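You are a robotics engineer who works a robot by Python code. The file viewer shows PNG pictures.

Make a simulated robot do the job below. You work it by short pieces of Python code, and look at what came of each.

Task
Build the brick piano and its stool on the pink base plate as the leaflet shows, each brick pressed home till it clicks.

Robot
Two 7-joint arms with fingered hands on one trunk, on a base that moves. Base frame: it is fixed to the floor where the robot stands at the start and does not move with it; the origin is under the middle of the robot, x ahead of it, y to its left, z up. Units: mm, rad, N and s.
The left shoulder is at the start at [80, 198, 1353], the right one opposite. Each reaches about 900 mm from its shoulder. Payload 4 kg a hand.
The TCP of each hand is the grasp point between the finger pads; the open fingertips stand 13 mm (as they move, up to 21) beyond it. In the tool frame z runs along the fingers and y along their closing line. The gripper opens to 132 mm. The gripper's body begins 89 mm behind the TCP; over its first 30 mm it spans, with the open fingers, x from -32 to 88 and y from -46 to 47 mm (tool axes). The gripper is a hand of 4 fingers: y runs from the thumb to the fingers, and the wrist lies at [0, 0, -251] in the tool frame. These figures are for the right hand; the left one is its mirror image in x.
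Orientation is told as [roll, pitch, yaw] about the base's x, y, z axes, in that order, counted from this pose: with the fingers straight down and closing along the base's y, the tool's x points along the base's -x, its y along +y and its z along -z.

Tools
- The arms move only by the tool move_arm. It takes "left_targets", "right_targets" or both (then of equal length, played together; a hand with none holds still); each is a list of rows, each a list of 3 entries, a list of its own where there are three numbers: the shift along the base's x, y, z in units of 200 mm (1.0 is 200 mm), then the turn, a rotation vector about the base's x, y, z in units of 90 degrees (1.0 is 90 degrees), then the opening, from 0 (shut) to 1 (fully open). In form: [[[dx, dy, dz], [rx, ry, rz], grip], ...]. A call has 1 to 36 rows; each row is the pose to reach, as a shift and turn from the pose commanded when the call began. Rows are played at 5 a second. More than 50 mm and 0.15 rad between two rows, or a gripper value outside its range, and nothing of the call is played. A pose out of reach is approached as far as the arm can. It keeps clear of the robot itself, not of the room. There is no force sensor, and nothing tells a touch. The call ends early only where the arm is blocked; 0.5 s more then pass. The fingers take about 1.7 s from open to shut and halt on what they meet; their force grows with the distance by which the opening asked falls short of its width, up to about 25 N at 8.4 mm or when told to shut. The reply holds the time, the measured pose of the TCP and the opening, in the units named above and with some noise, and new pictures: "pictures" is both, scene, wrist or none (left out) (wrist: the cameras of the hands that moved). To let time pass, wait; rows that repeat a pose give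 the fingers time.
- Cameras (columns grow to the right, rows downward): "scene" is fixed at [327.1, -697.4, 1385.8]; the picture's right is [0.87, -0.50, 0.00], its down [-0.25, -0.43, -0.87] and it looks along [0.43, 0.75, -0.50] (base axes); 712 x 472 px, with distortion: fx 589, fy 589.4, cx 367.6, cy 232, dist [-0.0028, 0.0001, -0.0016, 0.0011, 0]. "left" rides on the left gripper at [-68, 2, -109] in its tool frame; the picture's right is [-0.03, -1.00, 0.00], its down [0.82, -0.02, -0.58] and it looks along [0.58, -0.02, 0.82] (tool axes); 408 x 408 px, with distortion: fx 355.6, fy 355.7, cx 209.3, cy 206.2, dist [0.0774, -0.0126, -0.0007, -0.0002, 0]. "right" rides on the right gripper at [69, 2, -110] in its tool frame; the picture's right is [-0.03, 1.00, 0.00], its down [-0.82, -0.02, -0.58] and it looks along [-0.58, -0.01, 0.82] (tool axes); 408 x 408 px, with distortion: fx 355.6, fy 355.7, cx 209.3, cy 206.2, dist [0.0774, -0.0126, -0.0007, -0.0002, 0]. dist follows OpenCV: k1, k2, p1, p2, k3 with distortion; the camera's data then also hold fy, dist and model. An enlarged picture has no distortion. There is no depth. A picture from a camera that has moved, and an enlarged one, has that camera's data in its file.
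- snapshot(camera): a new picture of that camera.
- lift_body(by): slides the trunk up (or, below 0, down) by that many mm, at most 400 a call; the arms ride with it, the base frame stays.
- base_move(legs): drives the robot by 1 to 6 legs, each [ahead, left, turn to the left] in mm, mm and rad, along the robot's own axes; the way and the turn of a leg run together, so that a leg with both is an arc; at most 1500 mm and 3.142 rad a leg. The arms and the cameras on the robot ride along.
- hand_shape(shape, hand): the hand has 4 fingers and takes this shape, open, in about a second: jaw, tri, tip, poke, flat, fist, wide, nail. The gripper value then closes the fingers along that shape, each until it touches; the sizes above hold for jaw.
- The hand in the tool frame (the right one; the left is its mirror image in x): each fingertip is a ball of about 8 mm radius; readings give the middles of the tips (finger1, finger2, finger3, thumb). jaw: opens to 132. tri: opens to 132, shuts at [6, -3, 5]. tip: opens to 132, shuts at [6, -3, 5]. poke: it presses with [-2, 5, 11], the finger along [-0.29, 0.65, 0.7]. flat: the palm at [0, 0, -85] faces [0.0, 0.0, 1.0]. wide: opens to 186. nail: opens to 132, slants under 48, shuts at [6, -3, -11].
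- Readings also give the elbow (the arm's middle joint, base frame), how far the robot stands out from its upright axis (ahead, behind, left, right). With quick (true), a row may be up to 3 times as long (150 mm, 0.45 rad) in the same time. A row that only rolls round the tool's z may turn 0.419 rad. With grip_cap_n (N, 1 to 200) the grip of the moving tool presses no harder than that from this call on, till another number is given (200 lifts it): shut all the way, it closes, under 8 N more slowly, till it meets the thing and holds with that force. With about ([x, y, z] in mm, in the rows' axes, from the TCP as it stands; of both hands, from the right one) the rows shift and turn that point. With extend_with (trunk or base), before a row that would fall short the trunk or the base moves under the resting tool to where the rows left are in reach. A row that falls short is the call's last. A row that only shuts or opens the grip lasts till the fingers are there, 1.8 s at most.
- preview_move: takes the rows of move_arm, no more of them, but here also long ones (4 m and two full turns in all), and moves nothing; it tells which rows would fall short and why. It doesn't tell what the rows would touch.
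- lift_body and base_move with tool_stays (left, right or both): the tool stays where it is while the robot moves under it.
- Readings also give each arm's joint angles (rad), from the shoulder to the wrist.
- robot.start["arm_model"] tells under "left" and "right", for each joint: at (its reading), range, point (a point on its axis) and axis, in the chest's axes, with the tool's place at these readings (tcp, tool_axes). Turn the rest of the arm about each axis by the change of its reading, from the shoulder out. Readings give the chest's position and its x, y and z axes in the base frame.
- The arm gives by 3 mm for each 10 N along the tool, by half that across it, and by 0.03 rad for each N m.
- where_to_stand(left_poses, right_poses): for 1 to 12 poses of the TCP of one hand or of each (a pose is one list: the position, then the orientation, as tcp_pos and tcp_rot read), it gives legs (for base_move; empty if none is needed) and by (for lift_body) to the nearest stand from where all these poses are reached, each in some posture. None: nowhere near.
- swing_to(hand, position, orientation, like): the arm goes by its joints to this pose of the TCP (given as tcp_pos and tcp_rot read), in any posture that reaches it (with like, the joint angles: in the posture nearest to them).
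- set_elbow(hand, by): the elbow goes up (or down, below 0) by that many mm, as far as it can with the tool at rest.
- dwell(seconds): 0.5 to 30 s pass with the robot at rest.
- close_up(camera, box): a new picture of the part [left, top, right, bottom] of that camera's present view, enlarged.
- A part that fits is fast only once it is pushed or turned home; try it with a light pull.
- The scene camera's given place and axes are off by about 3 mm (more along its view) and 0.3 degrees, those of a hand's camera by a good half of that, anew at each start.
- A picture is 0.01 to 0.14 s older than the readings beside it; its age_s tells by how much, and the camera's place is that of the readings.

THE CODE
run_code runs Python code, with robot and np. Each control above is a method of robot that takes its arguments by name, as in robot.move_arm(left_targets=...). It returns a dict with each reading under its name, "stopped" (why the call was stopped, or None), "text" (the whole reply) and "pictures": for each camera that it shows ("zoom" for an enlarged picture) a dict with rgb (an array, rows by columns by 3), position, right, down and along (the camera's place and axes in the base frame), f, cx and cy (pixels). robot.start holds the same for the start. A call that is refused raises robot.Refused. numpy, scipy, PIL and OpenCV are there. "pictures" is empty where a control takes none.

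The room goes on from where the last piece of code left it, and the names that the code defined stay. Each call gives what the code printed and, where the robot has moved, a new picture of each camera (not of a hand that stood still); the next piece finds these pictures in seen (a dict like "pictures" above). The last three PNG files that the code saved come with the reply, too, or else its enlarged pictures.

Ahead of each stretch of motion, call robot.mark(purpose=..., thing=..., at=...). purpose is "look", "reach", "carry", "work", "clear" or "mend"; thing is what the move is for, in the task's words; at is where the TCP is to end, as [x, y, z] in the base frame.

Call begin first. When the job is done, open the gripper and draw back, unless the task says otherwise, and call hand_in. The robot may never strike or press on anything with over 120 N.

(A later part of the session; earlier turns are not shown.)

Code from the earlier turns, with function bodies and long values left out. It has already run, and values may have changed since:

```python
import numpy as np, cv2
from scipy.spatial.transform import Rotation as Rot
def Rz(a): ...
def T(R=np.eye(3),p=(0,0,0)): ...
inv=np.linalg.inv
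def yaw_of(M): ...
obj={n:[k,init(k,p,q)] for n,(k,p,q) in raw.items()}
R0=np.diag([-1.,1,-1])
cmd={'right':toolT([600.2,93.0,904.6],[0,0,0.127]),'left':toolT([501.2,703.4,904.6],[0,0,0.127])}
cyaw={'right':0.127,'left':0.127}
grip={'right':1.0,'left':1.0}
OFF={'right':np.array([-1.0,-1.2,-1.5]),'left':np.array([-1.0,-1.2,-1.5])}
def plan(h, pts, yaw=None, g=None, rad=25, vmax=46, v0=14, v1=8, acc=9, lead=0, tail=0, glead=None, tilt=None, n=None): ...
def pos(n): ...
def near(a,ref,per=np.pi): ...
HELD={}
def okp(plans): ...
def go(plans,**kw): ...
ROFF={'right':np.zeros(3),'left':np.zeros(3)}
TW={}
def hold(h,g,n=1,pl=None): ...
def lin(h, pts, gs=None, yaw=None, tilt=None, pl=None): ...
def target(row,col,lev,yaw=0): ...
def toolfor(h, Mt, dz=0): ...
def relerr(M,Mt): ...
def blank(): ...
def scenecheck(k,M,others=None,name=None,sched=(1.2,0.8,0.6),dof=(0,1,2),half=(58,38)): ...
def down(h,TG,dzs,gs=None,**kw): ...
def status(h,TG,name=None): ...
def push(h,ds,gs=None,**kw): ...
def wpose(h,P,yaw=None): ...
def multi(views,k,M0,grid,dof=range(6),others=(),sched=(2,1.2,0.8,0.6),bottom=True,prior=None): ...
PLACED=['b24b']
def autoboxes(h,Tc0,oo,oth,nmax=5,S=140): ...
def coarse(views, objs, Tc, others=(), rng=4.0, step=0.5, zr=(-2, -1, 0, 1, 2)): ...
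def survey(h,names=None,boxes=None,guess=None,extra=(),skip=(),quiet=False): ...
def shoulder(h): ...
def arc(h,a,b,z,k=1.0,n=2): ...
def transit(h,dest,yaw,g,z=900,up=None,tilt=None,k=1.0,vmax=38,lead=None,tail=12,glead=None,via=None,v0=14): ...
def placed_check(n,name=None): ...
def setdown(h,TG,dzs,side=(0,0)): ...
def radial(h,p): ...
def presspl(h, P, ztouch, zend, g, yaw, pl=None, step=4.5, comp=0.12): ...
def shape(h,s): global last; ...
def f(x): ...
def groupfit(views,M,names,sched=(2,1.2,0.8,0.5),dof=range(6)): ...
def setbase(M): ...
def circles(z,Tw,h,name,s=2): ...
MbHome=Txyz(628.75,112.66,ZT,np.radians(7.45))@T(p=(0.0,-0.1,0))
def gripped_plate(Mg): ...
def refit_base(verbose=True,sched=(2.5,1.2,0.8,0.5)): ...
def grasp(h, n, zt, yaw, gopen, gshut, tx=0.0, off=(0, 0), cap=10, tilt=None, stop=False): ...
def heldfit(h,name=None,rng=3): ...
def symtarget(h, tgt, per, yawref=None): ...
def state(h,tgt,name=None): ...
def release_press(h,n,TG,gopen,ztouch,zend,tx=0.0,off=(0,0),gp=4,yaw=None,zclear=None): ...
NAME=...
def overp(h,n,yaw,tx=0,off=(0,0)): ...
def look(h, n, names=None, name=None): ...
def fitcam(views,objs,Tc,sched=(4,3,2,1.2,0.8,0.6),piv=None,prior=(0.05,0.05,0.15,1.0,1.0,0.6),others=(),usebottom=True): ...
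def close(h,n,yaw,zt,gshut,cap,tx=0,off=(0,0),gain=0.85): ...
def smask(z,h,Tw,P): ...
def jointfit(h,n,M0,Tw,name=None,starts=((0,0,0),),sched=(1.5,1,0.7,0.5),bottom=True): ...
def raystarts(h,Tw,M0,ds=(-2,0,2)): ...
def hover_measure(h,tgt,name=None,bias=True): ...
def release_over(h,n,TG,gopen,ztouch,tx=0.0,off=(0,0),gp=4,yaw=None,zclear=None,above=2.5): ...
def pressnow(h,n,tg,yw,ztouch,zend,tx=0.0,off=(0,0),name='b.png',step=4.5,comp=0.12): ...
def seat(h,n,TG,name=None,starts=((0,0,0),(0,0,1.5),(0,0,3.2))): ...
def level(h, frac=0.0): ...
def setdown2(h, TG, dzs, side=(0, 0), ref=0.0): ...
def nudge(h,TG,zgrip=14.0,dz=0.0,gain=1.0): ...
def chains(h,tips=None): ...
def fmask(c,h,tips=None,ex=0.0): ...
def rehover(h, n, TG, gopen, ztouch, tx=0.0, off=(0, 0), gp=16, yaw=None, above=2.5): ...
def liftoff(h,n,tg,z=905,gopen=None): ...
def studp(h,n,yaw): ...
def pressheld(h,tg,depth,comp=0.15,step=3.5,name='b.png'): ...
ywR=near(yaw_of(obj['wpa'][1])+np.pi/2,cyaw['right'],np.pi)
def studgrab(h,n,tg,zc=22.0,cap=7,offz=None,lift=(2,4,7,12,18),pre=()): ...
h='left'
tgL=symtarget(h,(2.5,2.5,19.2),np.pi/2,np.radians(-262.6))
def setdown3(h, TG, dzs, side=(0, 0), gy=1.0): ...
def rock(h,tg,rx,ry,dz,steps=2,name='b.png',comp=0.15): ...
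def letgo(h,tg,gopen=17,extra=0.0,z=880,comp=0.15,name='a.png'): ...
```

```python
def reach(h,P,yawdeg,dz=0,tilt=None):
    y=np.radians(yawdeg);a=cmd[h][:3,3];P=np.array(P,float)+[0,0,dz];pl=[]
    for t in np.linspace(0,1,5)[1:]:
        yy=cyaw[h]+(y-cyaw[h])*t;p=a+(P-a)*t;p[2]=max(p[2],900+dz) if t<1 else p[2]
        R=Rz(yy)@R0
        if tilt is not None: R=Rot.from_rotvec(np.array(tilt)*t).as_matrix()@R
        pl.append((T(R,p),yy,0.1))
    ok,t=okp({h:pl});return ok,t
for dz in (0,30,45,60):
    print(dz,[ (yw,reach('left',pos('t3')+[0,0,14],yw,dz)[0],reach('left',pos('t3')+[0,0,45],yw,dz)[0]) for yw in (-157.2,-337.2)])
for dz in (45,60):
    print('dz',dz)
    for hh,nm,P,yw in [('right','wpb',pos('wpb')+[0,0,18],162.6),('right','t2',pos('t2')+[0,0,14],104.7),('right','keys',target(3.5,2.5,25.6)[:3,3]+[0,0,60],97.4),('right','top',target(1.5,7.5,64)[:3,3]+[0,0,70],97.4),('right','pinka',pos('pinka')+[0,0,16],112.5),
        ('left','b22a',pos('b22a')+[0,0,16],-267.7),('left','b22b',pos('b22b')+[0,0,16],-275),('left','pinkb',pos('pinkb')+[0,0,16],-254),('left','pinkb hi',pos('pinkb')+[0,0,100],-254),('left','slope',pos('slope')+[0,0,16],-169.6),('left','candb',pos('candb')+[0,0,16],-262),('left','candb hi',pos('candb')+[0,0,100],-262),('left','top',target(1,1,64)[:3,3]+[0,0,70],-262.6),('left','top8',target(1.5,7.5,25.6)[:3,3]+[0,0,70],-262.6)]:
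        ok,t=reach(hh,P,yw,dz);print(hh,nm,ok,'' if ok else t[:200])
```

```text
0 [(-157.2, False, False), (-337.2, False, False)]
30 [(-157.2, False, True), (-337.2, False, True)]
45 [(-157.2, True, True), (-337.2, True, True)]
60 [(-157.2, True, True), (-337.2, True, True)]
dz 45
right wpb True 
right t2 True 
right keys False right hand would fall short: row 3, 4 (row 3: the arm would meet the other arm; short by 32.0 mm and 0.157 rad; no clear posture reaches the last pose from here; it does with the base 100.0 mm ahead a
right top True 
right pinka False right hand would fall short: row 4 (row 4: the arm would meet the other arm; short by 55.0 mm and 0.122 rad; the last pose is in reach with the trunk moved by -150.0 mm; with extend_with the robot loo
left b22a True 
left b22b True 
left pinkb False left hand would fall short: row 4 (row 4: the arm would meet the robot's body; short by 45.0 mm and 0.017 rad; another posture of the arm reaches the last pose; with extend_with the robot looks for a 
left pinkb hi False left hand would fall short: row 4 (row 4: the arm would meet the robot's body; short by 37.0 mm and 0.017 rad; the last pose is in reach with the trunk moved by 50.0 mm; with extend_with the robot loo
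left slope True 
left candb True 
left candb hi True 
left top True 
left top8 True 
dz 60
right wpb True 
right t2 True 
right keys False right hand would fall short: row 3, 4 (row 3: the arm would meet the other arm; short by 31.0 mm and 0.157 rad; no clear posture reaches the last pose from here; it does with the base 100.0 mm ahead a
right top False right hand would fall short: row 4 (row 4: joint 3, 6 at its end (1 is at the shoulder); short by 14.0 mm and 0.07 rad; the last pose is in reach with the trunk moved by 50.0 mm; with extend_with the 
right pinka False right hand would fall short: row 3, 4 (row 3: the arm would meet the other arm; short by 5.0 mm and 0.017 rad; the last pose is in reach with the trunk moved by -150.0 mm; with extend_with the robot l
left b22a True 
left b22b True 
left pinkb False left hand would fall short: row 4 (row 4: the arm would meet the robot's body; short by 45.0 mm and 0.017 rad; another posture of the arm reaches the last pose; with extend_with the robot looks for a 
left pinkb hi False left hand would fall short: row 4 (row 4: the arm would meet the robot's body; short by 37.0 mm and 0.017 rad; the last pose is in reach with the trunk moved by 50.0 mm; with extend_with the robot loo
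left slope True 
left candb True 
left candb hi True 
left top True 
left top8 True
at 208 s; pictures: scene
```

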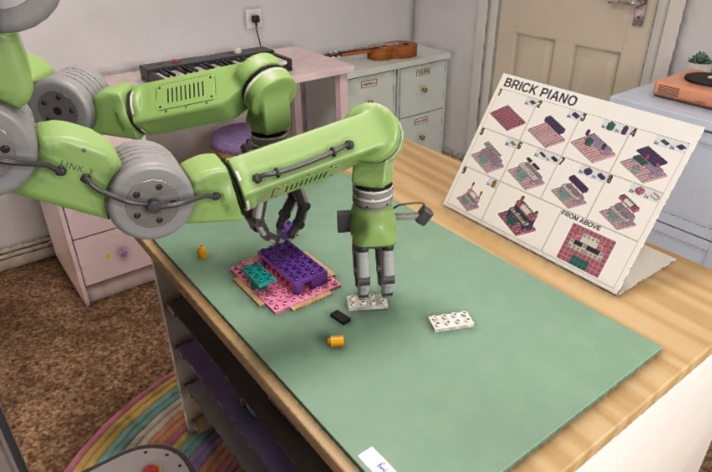

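```python
look('right','wpa')
ywL=near(yaw_of(obj['t3'][1])+np.pi/2,np.radians(-337),np.pi);print(np.degrees(ywL))
pL=overp('left','t3',ywL,0)+[0,0,90];pR=studp('right','wpa',ywR)
robot.mark(purpose='reach',thing=NAME['wpa'],at=[float(v) for v in pR+[0,0,22]])
plL=transit('left',pL,ywL,14/132,z=905,vmax=36)
plR=lin('right',[pR+[0,0,z] for z in (33,28.5,26)],[14/132]*3,yaw=ywR,tilt=ROFF['right'])
plR=hold('right',14/132,len(plL)-3)+plR
r=go({'right':plR,'left':plL},grip_cap_n=7)
look('right','wpa',name='b.png')
```

```text
survey ['b24a', 'wpa', 'p44a', 'lega', 't2'] {'n': 942, 'inl': 0.93, 'rms': 0.079} reading-W [ 0.32 -2.93 -3.42] [ 0.27  0.12 -0.07]
look wpa [-0.01  0.02  0.01] {'n': 512, 'inl': 0.95, 'rms': 0.087} in tool [-8.15 -1.41 37.77] OFF [-2.21 -1.95 -3.41] [ 0.38 -0.13 -0.04]
-337.17971832043764
right t 211.8 rows 18 tcp [721.6 -27.3 833.7] err [ 0.66  0.24 -0.29] rot err [-0.14 -0.03 -0.26] w 16.4
left t 211.8 rows 18 tcp [848.9 604.1 898.6] err [ 0.12 -0.22  0.19] rot err [-0.06 -0.04  0.14] w 15.8
["left joints allow a turn about the tool's z of: [0.873, -5.061]", "right joints allow a turn about the tool's z of: [5.061, -1.222]"]
survey ['b24a', 'wpa', 'p44a', 'lega', 't2'] {'n': 938, 'inl': 0.92, 'rms': 0.078} reading-W [-0.9  -3.35 -3.89] [ 0.35  0.17 -0.04]
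look wpa [-0.01  0.01  0.  ] {'n': 503, 'inl': 0.91, 'rms': 0.087} in tool [-6.43  0.7  26.15] OFF [-1.57 -3.59 -3.59] [0.5  0.2  0.22]
at 212 s; pictures: scene, right, left, b.png
```

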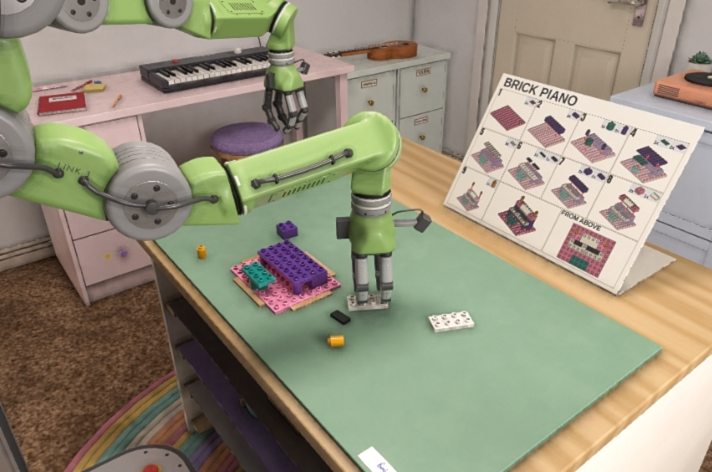

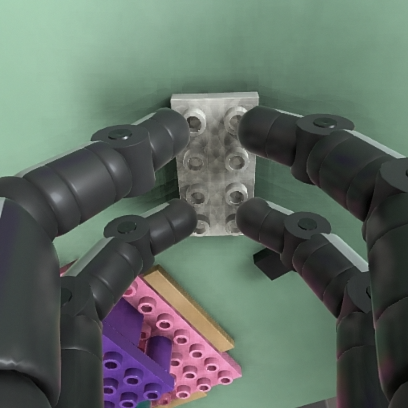

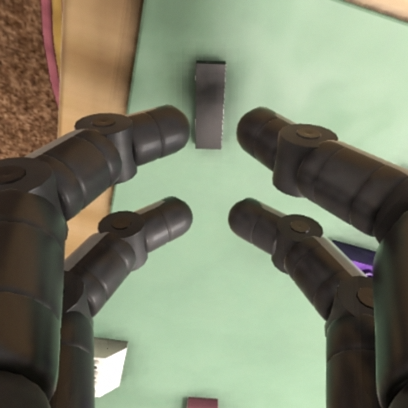

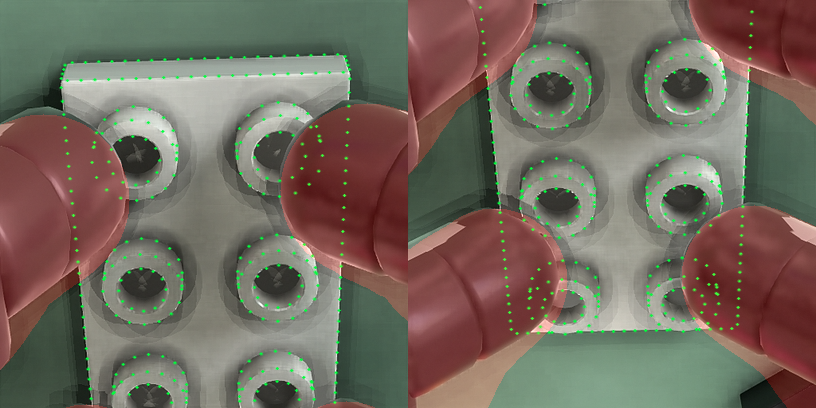

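```python
h='right';n='wpa'
studgrab(h,n,(3.5,2.5,25.6),zc=22.0,pre=(25,))
```

```text
right t 213.4 rows 5 tcp [723.9 -30.  832.6] err [ 2.33 -0.82  2.79] rot err [ 0.01  0.03 -0.37] w 11.4
["right joints allow a turn about the tool's z of: [5.061, -1.222]"]
[[18.7, 13.1, 4.2], [-17.4, 13.9, 4.8], [-17.9, -14.6, 5.2], [18.7, -11.8, 5.0]]
survey ['b24a', 'wpa', 'p44a', 'lega', 't2'] {'n': 605, 'inl': 0.9, 'rms': 0.083} reading-W [ 0.06 -4.16 -3.14] [ 0.44  0.19 -0.25]
look wpa [-0.02 -0.02  0.33] {'n': 405, 'inl': 0.88, 'rms': 0.1} in tool [-8.35 -0.47 24.29] OFF [-2.27 -3.34 -5.93] [0.43 0.17 0.13]
right t 215.0 rows 5 tcp [722.5 -28.9 847.7] err [ 0.93  0.28 -0.11] rot err [-0.14 -0.03 -0.26] w 11.4
["right joints allow a turn about the tool's z of: [5.236, -1.047]"]
[[18.7, 13.1, 4.2], [-17.4, 13.9, 4.8], [-17.9, -14.6, 5.2], [18.7, -11.8, 5.0]]
held wpa pos [-8.49 -0.46 24.71] change [-0.01  0.14 -0.42 -0.29  0.2   0.26] {'n': 407, 'inl': 0.9, 'rms': 0.095}
at 215 s; pictures: scene, right, a.png
```

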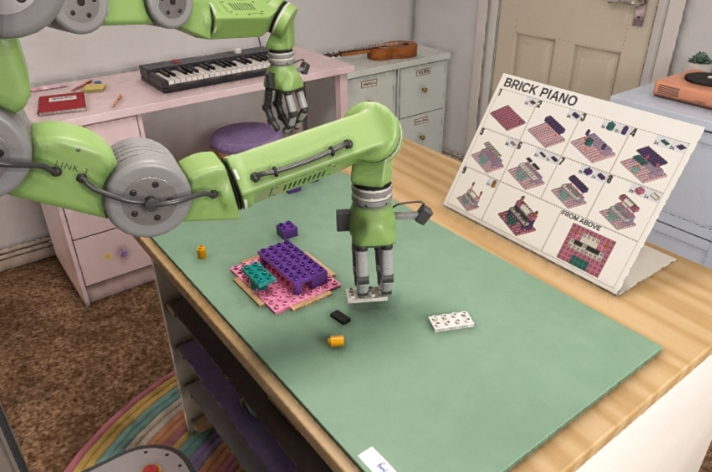

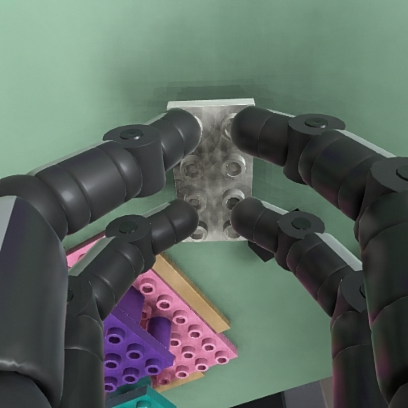

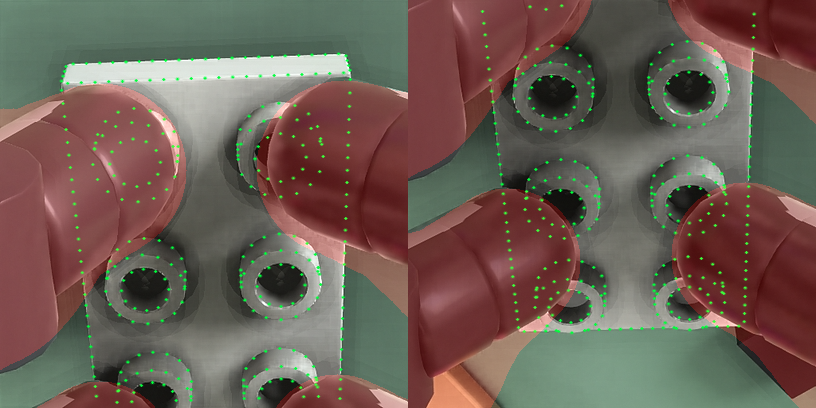

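```python
def carry(h,tg,dz=7.5,z=885,side=(0,0),vmax=26,acc=3.5,via=(),name='a.png',lead=15,measure=True):
    TG=target(*tg);p,y,tl=toolfor(h,TG,dz);p=p+obj['base'][1][:3,:3]@np.r_[side,0];print(p,np.degrees(y),np.degrees(tl),np.degrees(ROFF[h]))
    z=max(z,p[2]+8)
    pl=plan(h,[np.r_[cmd[h][:2,3],z]]+list(via)+[np.r_[p[:2],z],p],yaw=y,rad=18,vmax=vmax,acc=acc,v0=10,v1=7,lead=lead,tail=15,tilt=ROFF[h])
    r=go({h:pl})
    if measure: return hover_measure(h,tg,name)
tgR=symtarget(h,(3.5,2.5,25.6),np.pi,np.radians(97.4));print(tgR)
OFF[h]=np.array([-1.9,-2.4,-3.5]);ROFF[h]=np.radians([0.1,-0.1,0.1])
TG,e=carry(h,tgR,z=888)
```

```text
(3.5, 2.5, 25.6, np.float64(0.0))
[622.57 132.42 872.01] 96.46569365707572 [ 0.13 -0.37  0.  ] [ 0.1 -0.1  0.1]
right t 218.7 rows 14 tcp [623.7 132.3 871.5] err [ 1.13 -0.12 -0.51] rot err [ 0.09 -0.05 -0.08] w 11.4
["right joints allow a turn about the tool's z of: [3.84, -2.618]"]
base [-0.02 -0.01  0.02] home [-0.78 -0.91 -0.21] {'n': 3586, 'inl': 0.73}
held wpa pos [-8.52 -0.57 24.84] change [ 0.11  0.02 -0.13  0.04 -0.27  0.04] {'n': 405, 'inl': 0.91, 'rms': 0.081}
survey ['b24a', 'b24b', 'tealp', 'p44a', 'p44b', 'tealr', 'legb', 'base'] {'n': 1564, 'inl': 0.85, 'rms': 0.111} reading-W [-0.22 -2.17 -4.6 ] [ 0.14 -0.16  0.1 ]
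>> err(plate axes) [-0.52 -0.26  8.07  0.01 -0.39 -0.09] {'n': 650, 'inl': 0.84, 'rms': 0.091} in hand [-8.47 -0.62 24.74] give [-0.55 -0.35  0.59]
at 219 s; pictures: scene, right, a.png
```

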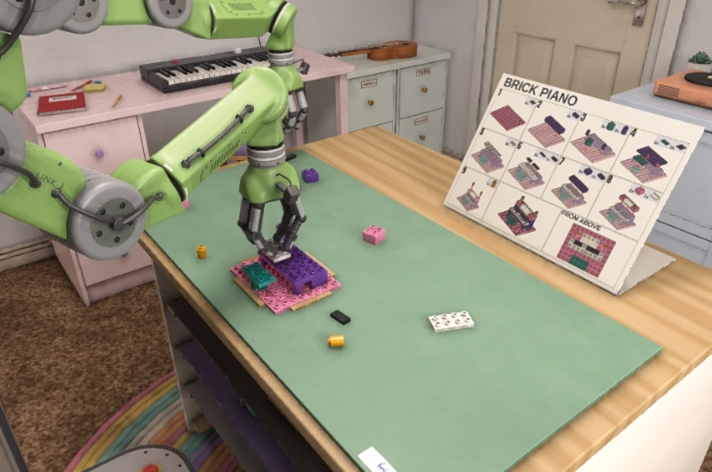

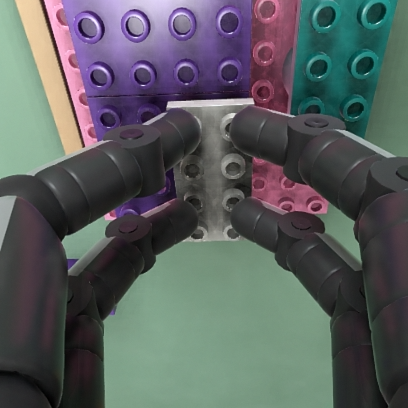

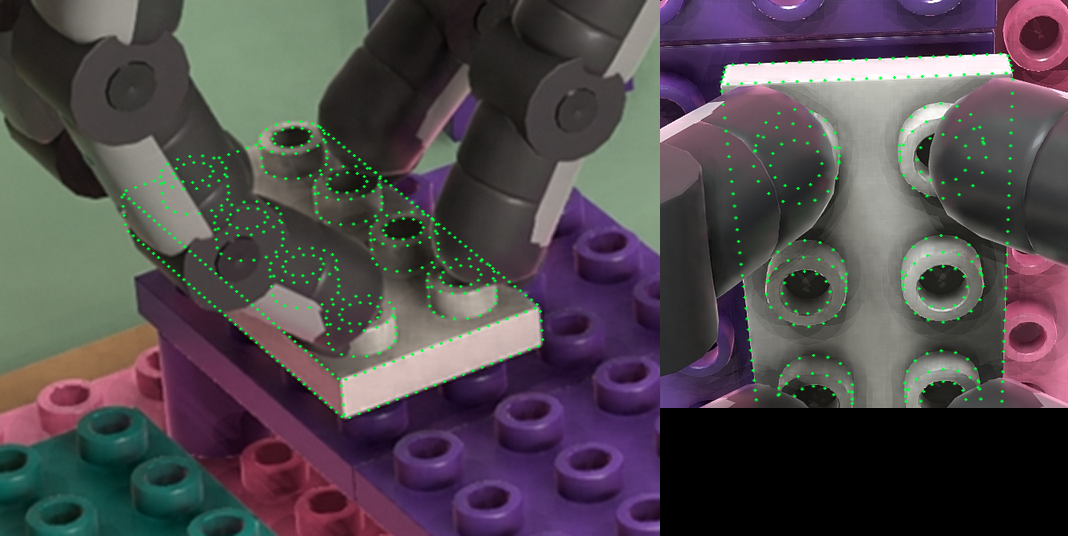

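```python
r=go({h:setdown2(h,TG,[6,4.2,2.8,2.0])})
TG,e=hover_measure(h,tgR,'a.png',bias=False)
```

```text
right t 219.6 rows 4 tcp [623.5 132.7 867.6] err [ 0.45 -0.05  1.66] rot err [ 0.1  -0.11 -0.08] w 11.5
["right joints allow a turn about the tool's z of: [3.84, -2.618]"]
base [-0.08 -0.04  0.05] home [-0.86 -0.94 -0.16] {'n': 3585, 'inl': 0.73}
held wpa pos [-8.72 -0.61 24.87] change [-0.01  0.25 -0.13  0.28  0.11  0.2 ] {'n': 401, 'inl': 0.91, 'rms': 0.086}
survey ['b24a', 'b24b', 'tealp', 'p44a', 'p44b', 'tealr', 'legb', 'base'] {'n': 1484, 'inl': 0.85, 'rms': 0.103} reading-W [-0.88 -1.91 -3.71] [ 0.09 -0.15  0.14]
>> err(plate axes) [ 0.09 -0.06  3.49  0.17 -0.5  -0.01] {'n': 646, 'inl': 0.85, 'rms': 0.095} in hand [-8.53 -0.61 24.53] give [-0.02 -0.18  1.28]
at 220 s; pictures: scene, right, a.png
```

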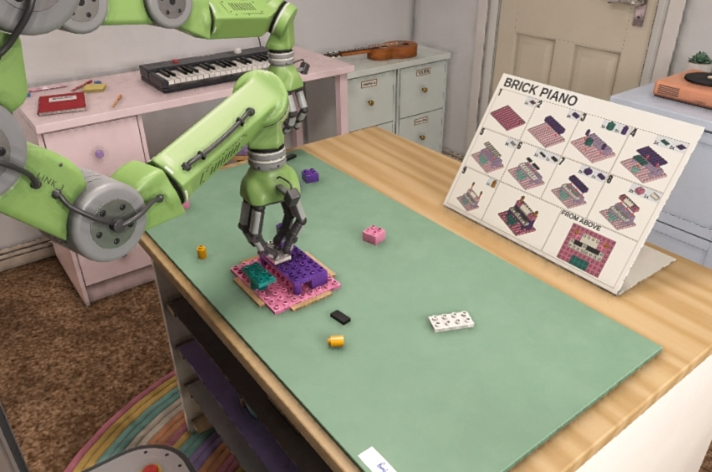

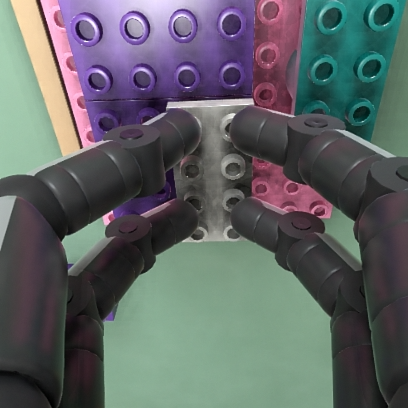

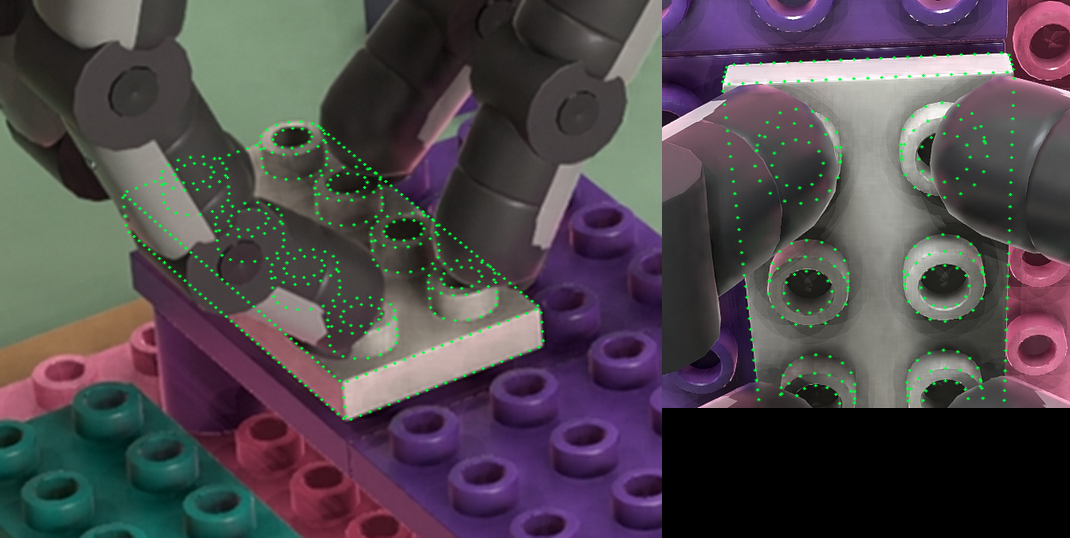

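```python
robot.mark(purpose='work',thing=NAME[n],at=[float(v) for v in cmd[h][:3,3]-[0,0,3]])
e=rock(h,tgR,-1.3,0.2,20,steps=5,comp=0.15)
```

```text
right t 221.1 rows 5 tcp [623.5 132.  863.9] err [ 3.1   0.25 17.96] rot err [ 0.54 -0.65 -0.36] w 14.0
["right joints allow a turn about the tool's z of: [3.84, -2.618]"]
[[18.7, 14.4, 5.5], [-18.5, 14.5, 4.3], [-17.9, -14.4, 4.2], [17.2, -12.3, 4.1]]
base [ 0.03 -0.01 -0.02] home [-0.83 -0.95 -0.18] {'n': 3585, 'inl': 0.72}
survey ['b24a', 'b24b', 'tealp', 'p44a', 'p44b', 'tealr', 'legb', 'base'] {'n': 1613, 'inl': 0.86, 'rms': 0.107} reading-W [-1.22 -3.04 -2.72] [ 0.13 -0.14  0.02]
>> seat wpa [ 0.04 -0.04 -0.06 -0.05 -0.3   0.03] {'n': 626, 'inl': 0.85, 'rms': 0.102}  give [ 2.96  1.24 16.59] force ~55 N  TCP [-0.34 -8.23 23.31]
at 221 s; pictures: scene, right, left, b.png
```

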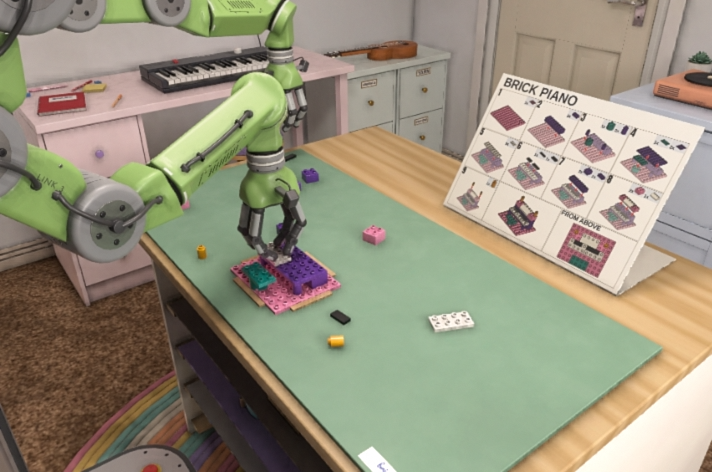

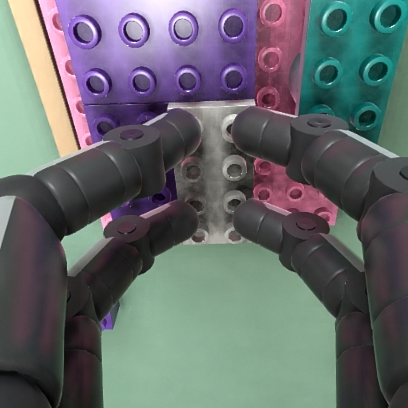

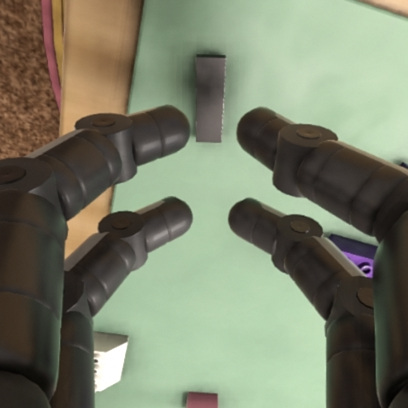

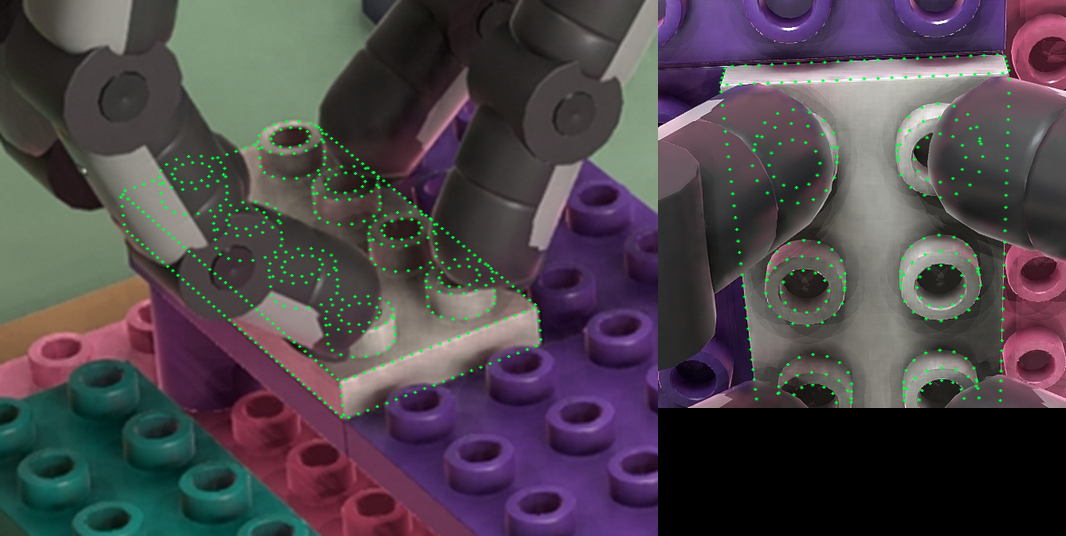

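```python
info=letgo(h,tgR,17,z=888)
assert info['inl']>0.6 and np.abs(relerr(obj['base'][1],MbHome)[:2]).max()<2
n='wpb';ywR=near(yaw_of(obj[n][1])+np.pi/2,np.radians(160),np.pi);print(np.degrees(ywR))
OFF[h]=np.array([-2.0,-2.4,-3.5]);ROFF[h]=np.radians([0.35,0,0.05])
pR=studp(h,n,ywR)
robot.mark(purpose='reach',thing=NAME[n],at=[float(v) for v in pR+[0,0,22]])
r=go({h:transit(h,pR+[0,0,30],ywR,14/132,z=895,vmax=34,via=[])},grip_cap_n=7)
look(h,n,name='b.png')
```

```text
right t 223.2 rows 9 tcp [624.6 132.2 887.5] err [ 1.23 -0.79 -0.5 ] rot err [-0.23  0.14 -0.38] w 15.9
["right joints allow a turn about the tool's z of: [3.84, -2.618]"]
base [ 0.09  0.06 -0.03] home [-0.75 -0.89 -0.21] {'n': 3689, 'inl': 0.8}
check wpa [-0.04  0.   -0.05] {'n': 454, 'inl': 0.64, 'rms': 0.083}
162.64712104616964
right t 227.0 rows 14 tcp [ 809.2 -136.5  838.1] err [0.71 0.02 0.2 ] rot err [-0.03  0.08 -0.21] w 13.9
["right joints allow a turn about the tool's z of: [5.236, -0.873]"]
survey ['wpb'] {'n': 518, 'inl': 0.92, 'rms': 0.088} reading-W [-0.41 -1.12 -3.69] [0.09 0.07 0.14]
look wpb [-0.02  0.01  0.01] {'n': 466, 'inl': 0.92, 'rms': 0.08} in tool [-7.02 -1.89 30.41] OFF [-1.12 -1.14 -3.89] [ 0.11 -0.01  0.34]
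at 227 s; pictures: scene, right, left, a.png, b.png
```

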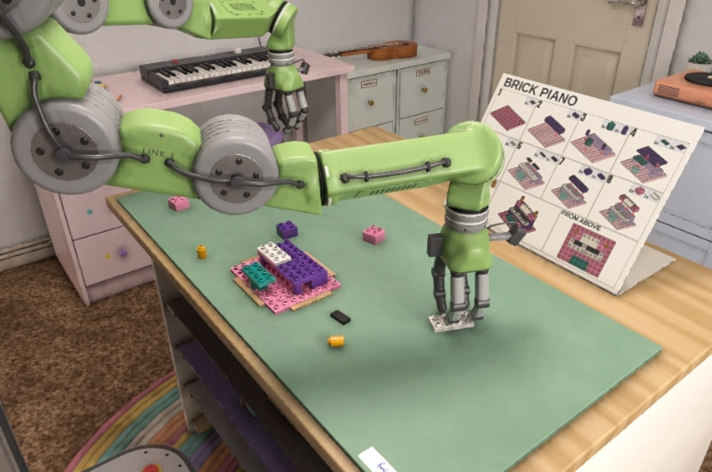

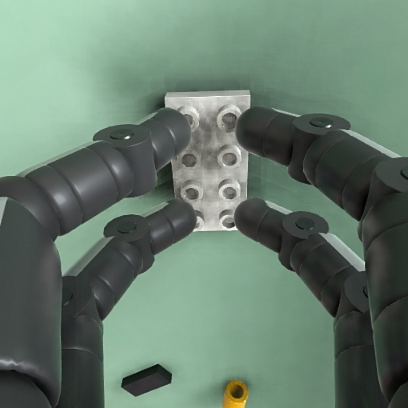

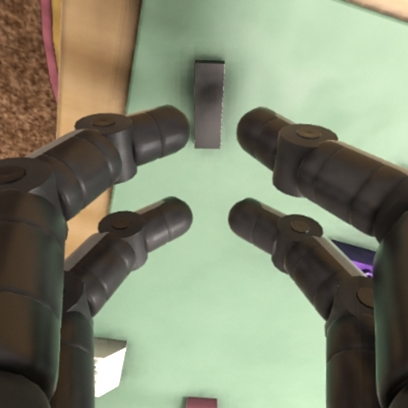

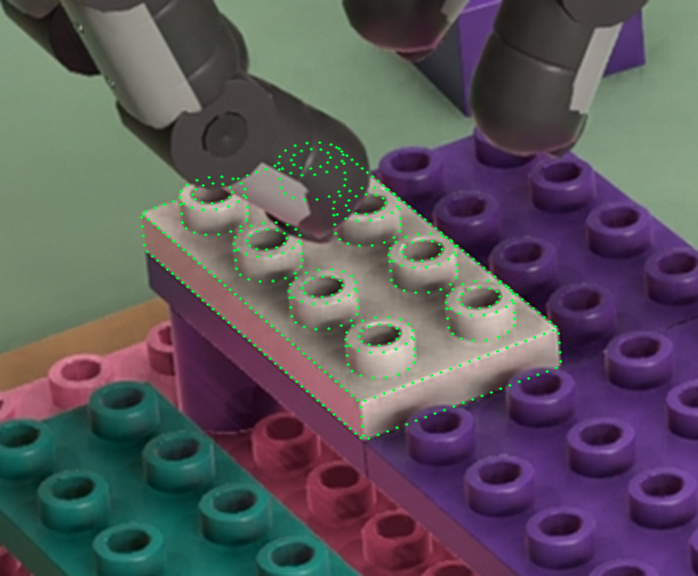

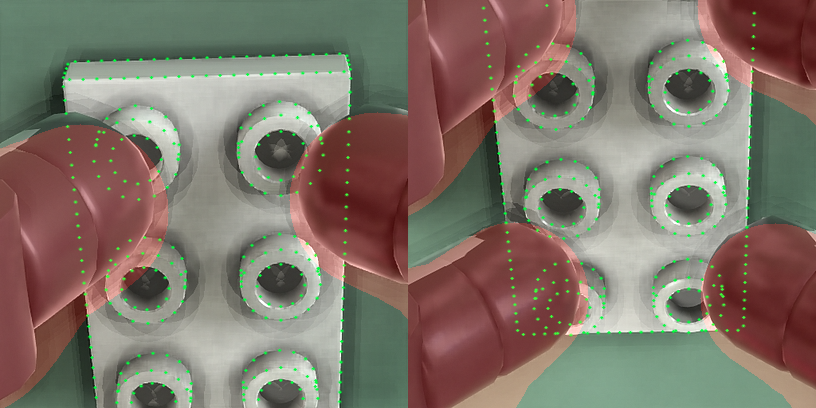

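```python
p=studp(h,n,ywR)
r=go({h:lin(h,[p+[0,0,28.5],p+[0,0,26.3]])});print(r[h+'_fingertips'])
look(h,n);v=(inv(TW[h])@obj[n][1])[:3,3]
assert abs(v[1]+0.6)<1.0 and abs(v[0]+7.5)<1.6
studgrab(h,n,(3.5,6.5,25.6),zc=22.0,pre=(24.5,))
```

```text
right t 227.8 rows 2 tcp [ 809.7 -134.8  832.6] err [ 0.35  0.47 -1.21] rot err [-0.08  0.1  -0.21] w 13.9
["right joints allow a turn about the tool's z of: [5.236, -0.873]"]
[[17.7, 15.1, 6.1], [-18.9, 15.8, 5.6], [-18.4, -15.0, 6.2], [17.6, -14.7, 4.9]]
survey ['wpb'] {'n': 552, 'inl': 0.91, 'rms': 0.087} reading-W [-0.29 -1.83 -4.2 ] [0.04 0.05 0.11]
look wpb [-0.01  0.01  0.  ] {'n': 470, 'inl': 0.91, 'rms': 0.084} in tool [-6.65  0.49 25.41] OFF [-0.63 -2.3  -2.99] [ 0.12 -0.05  0.32]
Traceback (most recent call last):
  File "code129", line 4, in <module>
    assert abs(v[1]+0.6)<1.0 and abs(v[0]+7.5)<1.6
           ^^^^^^^^^^^^^^^^^^^^^^^^^^^^^^^^^^^^^^^
AssertionError
at 228 s; pictures: scene, right, 1098_zoom.png, 1099_zoom.png, 1100_zoom.png
```

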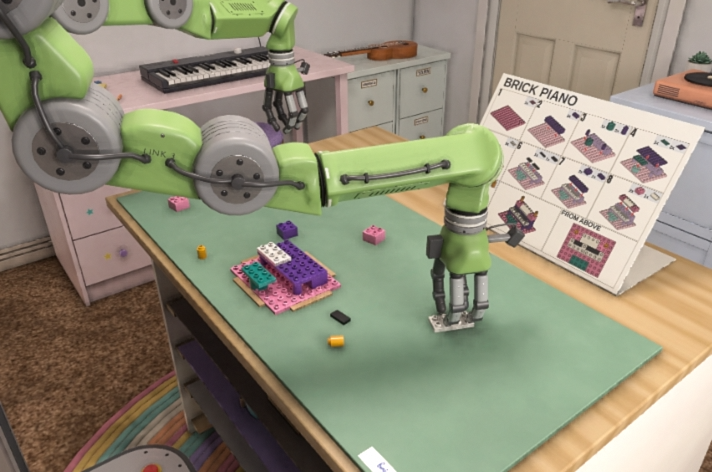

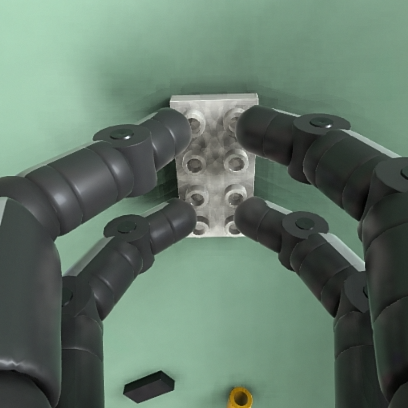

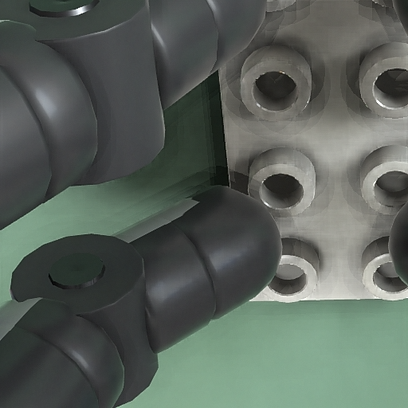

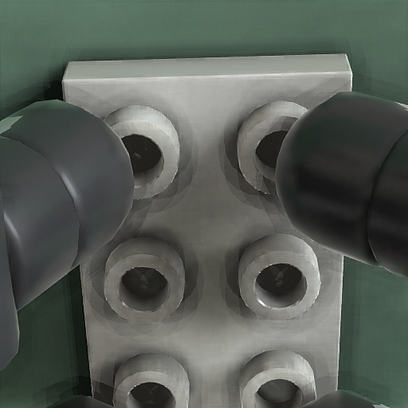

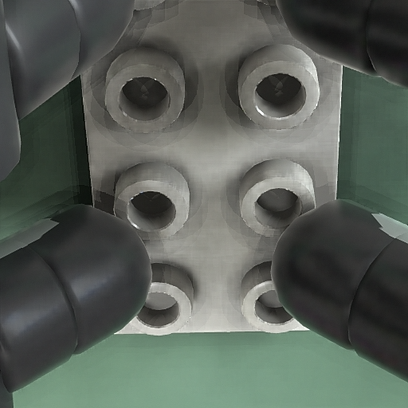

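```python
OFF[h]=np.array([-0.85,-1.75,-3.4])
studgrab(h,n,(3.5,6.5,25.6),zc=22.0)
```

```text
right t 229.0 rows 4 tcp [ 810.2 -136.4  833.4] err [ 0.59 -0.51  3.4 ] rot err [-0.08  0.1  -0.32] w 8.1
["right joints allow a turn about the tool's z of: [5.236, -0.873]"]
[[18.6, 13.2, 5.3], [-17.1, 12.1, 5.9], [-17.3, -15.1, 5.3], [17.9, -12.2, 5.4]]
survey ['wpb'] {'n': 373, 'inl': 0.92, 'rms': 0.084} reading-W [-1.25 -2.01 -3.2 ] [0.03 0.05 0.07]
look wpb [-0.01 -0.    0.05] {'n': 395, 'inl': 0.92, 'rms': 0.087} in tool [-8.47 -0.4  25.21] OFF [-1.84 -1.5  -6.6 ] [ 0.11 -0.04  0.39]
right t 230.4 rows 5 tcp [ 811.3 -135.   848.9] err [1.69 0.89 0.9 ] rot err [-0.08  0.1  -0.21] w 8.1
["right joints allow a turn about the tool's z of: [5.236, -0.873]"]
[[18.6, 13.2, 5.3], [-17.1, 12.1, 5.9], [-17.3, -15.1, 5.3], [17.9, -12.2, 5.4]]
held wpb pos [-8.53 -0.43 25.46] change [ 0.03  0.06 -0.25 -0.21 -0.21  0.06] {'n': 396, 'inl': 0.9, 'rms': 0.094}
at 230 s; pictures: scene, right, a.png
```

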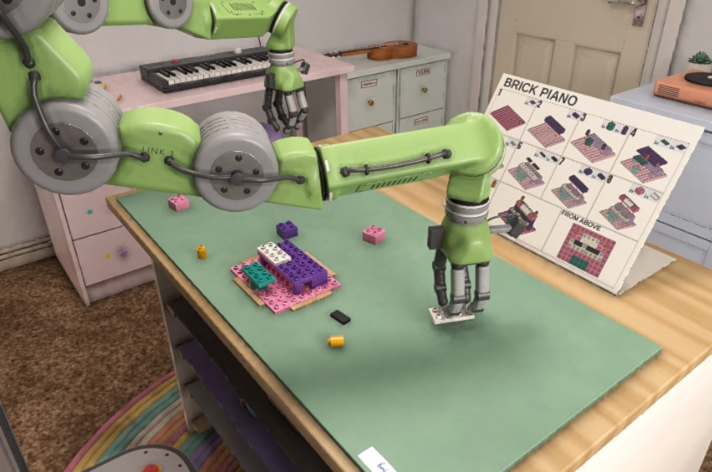

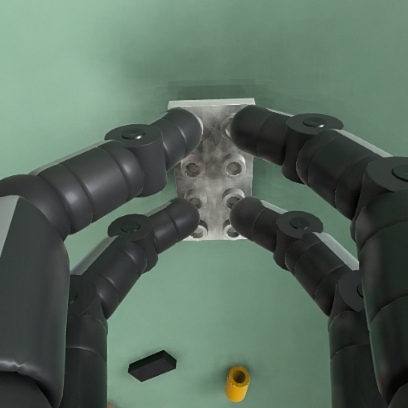

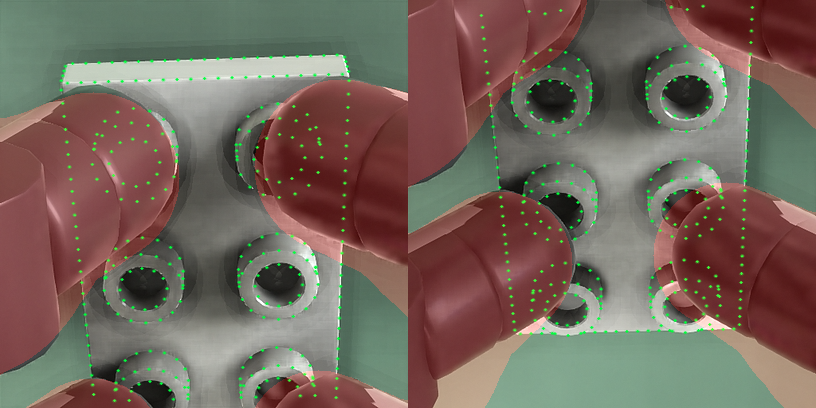

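```python
tgR=symtarget(h,(3.5,6.5,25.6),np.pi,np.radians(97.4));print(tgR)
OFF[h]=np.array([-1.4,-2.0,-4.0]);ROFF[h]=np.radians([0.1,-0.1,0.1])
TG,e=carry(h,tgR,dz=8,z=888,side=(0,-0.6))
```

```text
(3.5, 6.5, 25.6, np.float64(0.0))
[631.44  68.58 872.71] 96.87407793438366 [ 0.42 -0.07 -0.  ] [ 0.1 -0.1  0.1]
right t 234.8 rows 17 tcp [633.   69.1 872.6] err [ 1.56  0.52 -0.11] rot err [ 0.15 -0.04 -0.2 ] w 7.3
["right joints allow a turn about the tool's z of: [4.014, -2.443]"]
base [-0.02 -0.01  0.  ] home [-0.77 -0.9  -0.21] {'n': 3689, 'inl': 0.6}
held wpb pos [-8.64 -0.55 25.99] change [ 0.12  0.12 -0.53  1.02 -0.09  0.56] {'n': 272, 'inl': 0.92, 'rms': 0.088}
survey ['b24a', 'b24b', 'tealp', 'wpa', 'p44a', 'p44b', 'tealr', 'lega', 'legb', 'base'] {'n': 2220, 'inl': 0.88, 'rms': 0.078} reading-W [-0.67 -1.58 -3.52] [ 0.23 -0.05  0.02]
>> err(plate axes) [ 0.98 -0.9   7.29  0.3   0.17  0.43] {'n': 483, 'inl': 0.89, 'rms': 0.085} in hand [-8.35 -0.52 25.53] give [ 0.82  0.1  -0.6 ]
at 235 s; pictures: scene, right, a.png
```

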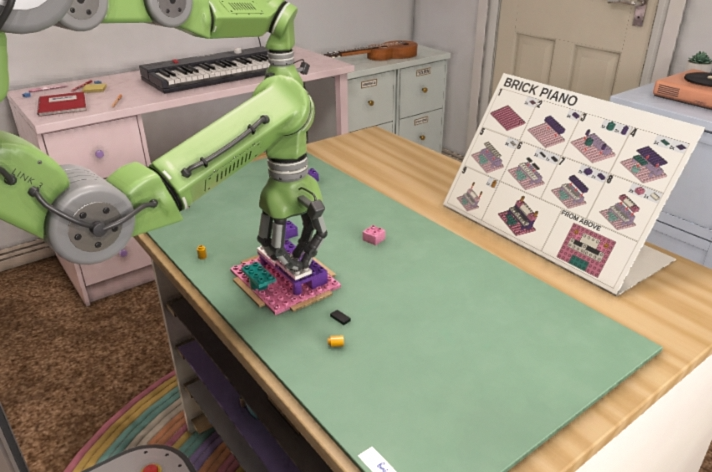

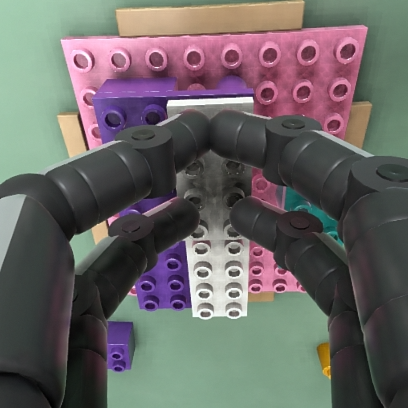

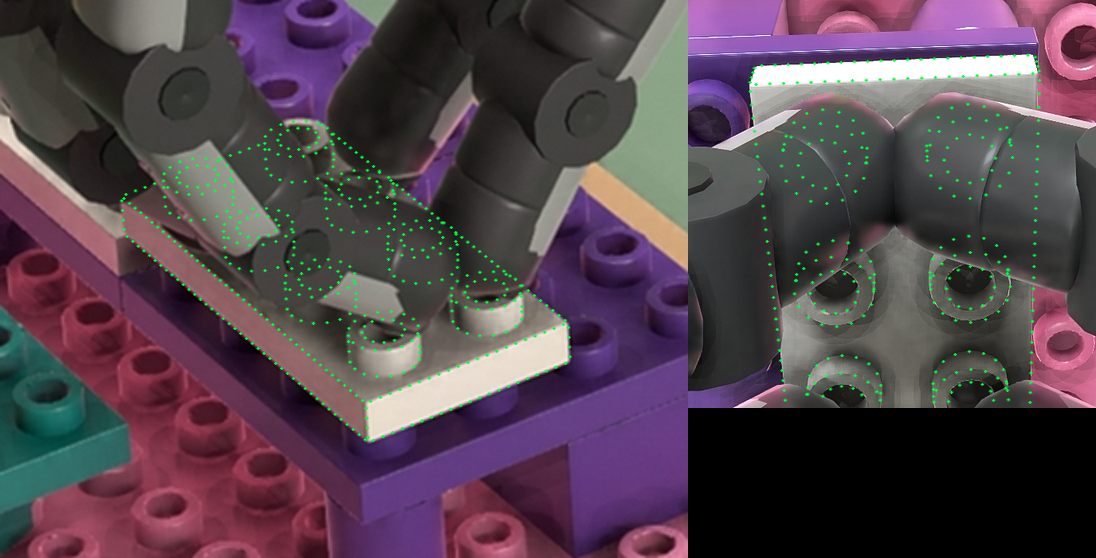

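```python
r=go({h:setdown3(h,TG,[6,4.4,3.0,2.2],side=(0,-0.3))});print(r[h+'_fingertips'])
TG,e=hover_measure(h,tgR,'a.png',bias=False)
```

```text
right t 235.7 rows 4 tcp [630.4  68.  868.1] err [ 0.1  -1.26  0.47] rot err [ 0.03 -0.06 -0.11] w 7.3
["right joints allow a turn about the tool's z of: [4.014, -2.443]"]
[[18.0, 4.3, 2.7], [-17.1, 12.1, 5.9], [-17.3, -15.1, 5.3], [18.3, -7.8, 3.3]]
base [-0.21 -0.04  0.09] home [-0.97 -0.94 -0.12] {'n': 3688, 'inl': 0.59}
held wpb pos [-8.38 -0.64 25.81] change [ 0.12  0.02 -0.29 -0.9  -0.07  0.16] {'n': 274, 'inl': 0.93, 'rms': 0.079}
survey ['b24a', 'b24b', 'tealp', 'wpa', 'p44a', 'p44b', 'tealr', 'lega', 'legb', 'base'] {'n': 2299, 'inl': 0.89, 'rms': 0.078} reading-W [-1.81 -3.51 -4.48] [ 0.19 -0.03  0.17]
>> err(plate axes) [ 0.02 -0.04  3.72 -0.59  0.12 -0.02] {'n': 490, 'inl': 0.88, 'rms': 0.075} in hand [-8.21 -0.66 25.55] give [-0.31  0.15  1.55]
at 236 s; pictures: scene, right, a.png
```

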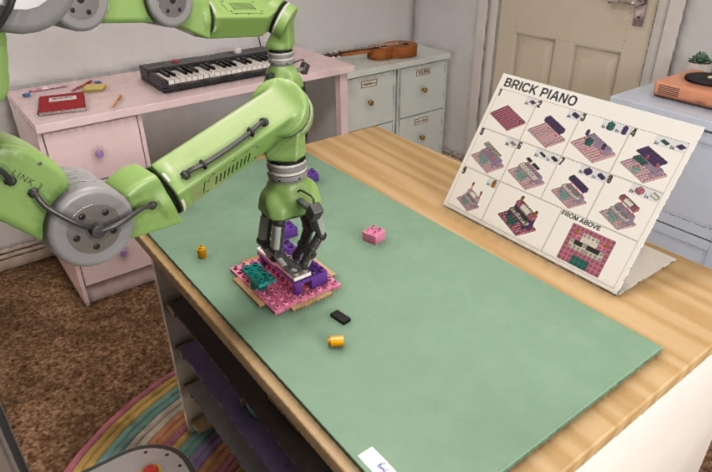

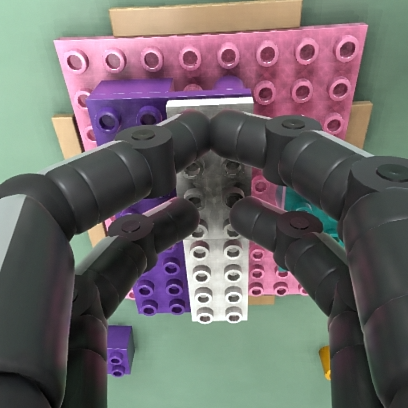

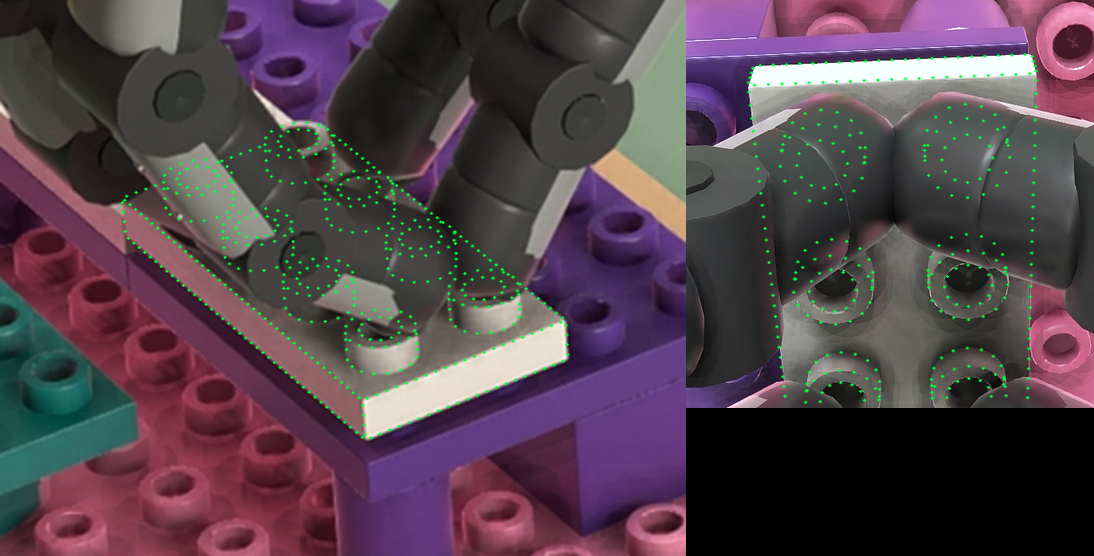

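```python
a=cmd[h][:3,3].copy()
robot.mark(purpose='work',thing=NAME[n],at=[float(v) for v in a-[0,0,4]])
r=go({h:lin(h,[a+[0,0,z] for z in (1.5,2,0,-2.5)],[14/132]*4)});print(r[h+'_fingertips'])
refit_base();e=seat(h,n,target(*tgR),'b.png')
```

```text
right t 236.7 rows 4 tcp [631.9  68.8 866.7] err [ 1.6  -0.46  1.57] rot err [ 0.05 -0.23 -0.17] w 14.8
["right joints allow a turn about the tool's z of: [4.014, -2.443]"]
[[17.6, 15.2, 5.3], [-17.9, 15.2, 4.5], [-18.4, -15.6, 4.4], [18.2, -15.2, 4.4]]
base [0.   0.02 0.  ] home [-0.97 -0.92 -0.12] {'n': 3688, 'inl': 0.59}
survey ['b24a', 'b24b', 'tealp', 'wpa', 'p44a', 'p44b', 'tealr', 'lega', 'legb', 'base'] {'n': 2165, 'inl': 0.89, 'rms': 0.079} reading-W [-0.21 -2.82 -3.99] [ 0.17 -0.2   0.14]
>> seat wpb [-0.01 -0.13  3.72 -0.26  0.89  0.1 ] {'n': 670, 'inl': 0.86, 'rms': 0.094}  give [-0.42  0.26  2.16] force ~7 N  TCP [-0.94 -8.11 27.39]
at 237 s; pictures: scene, right, b.png
```

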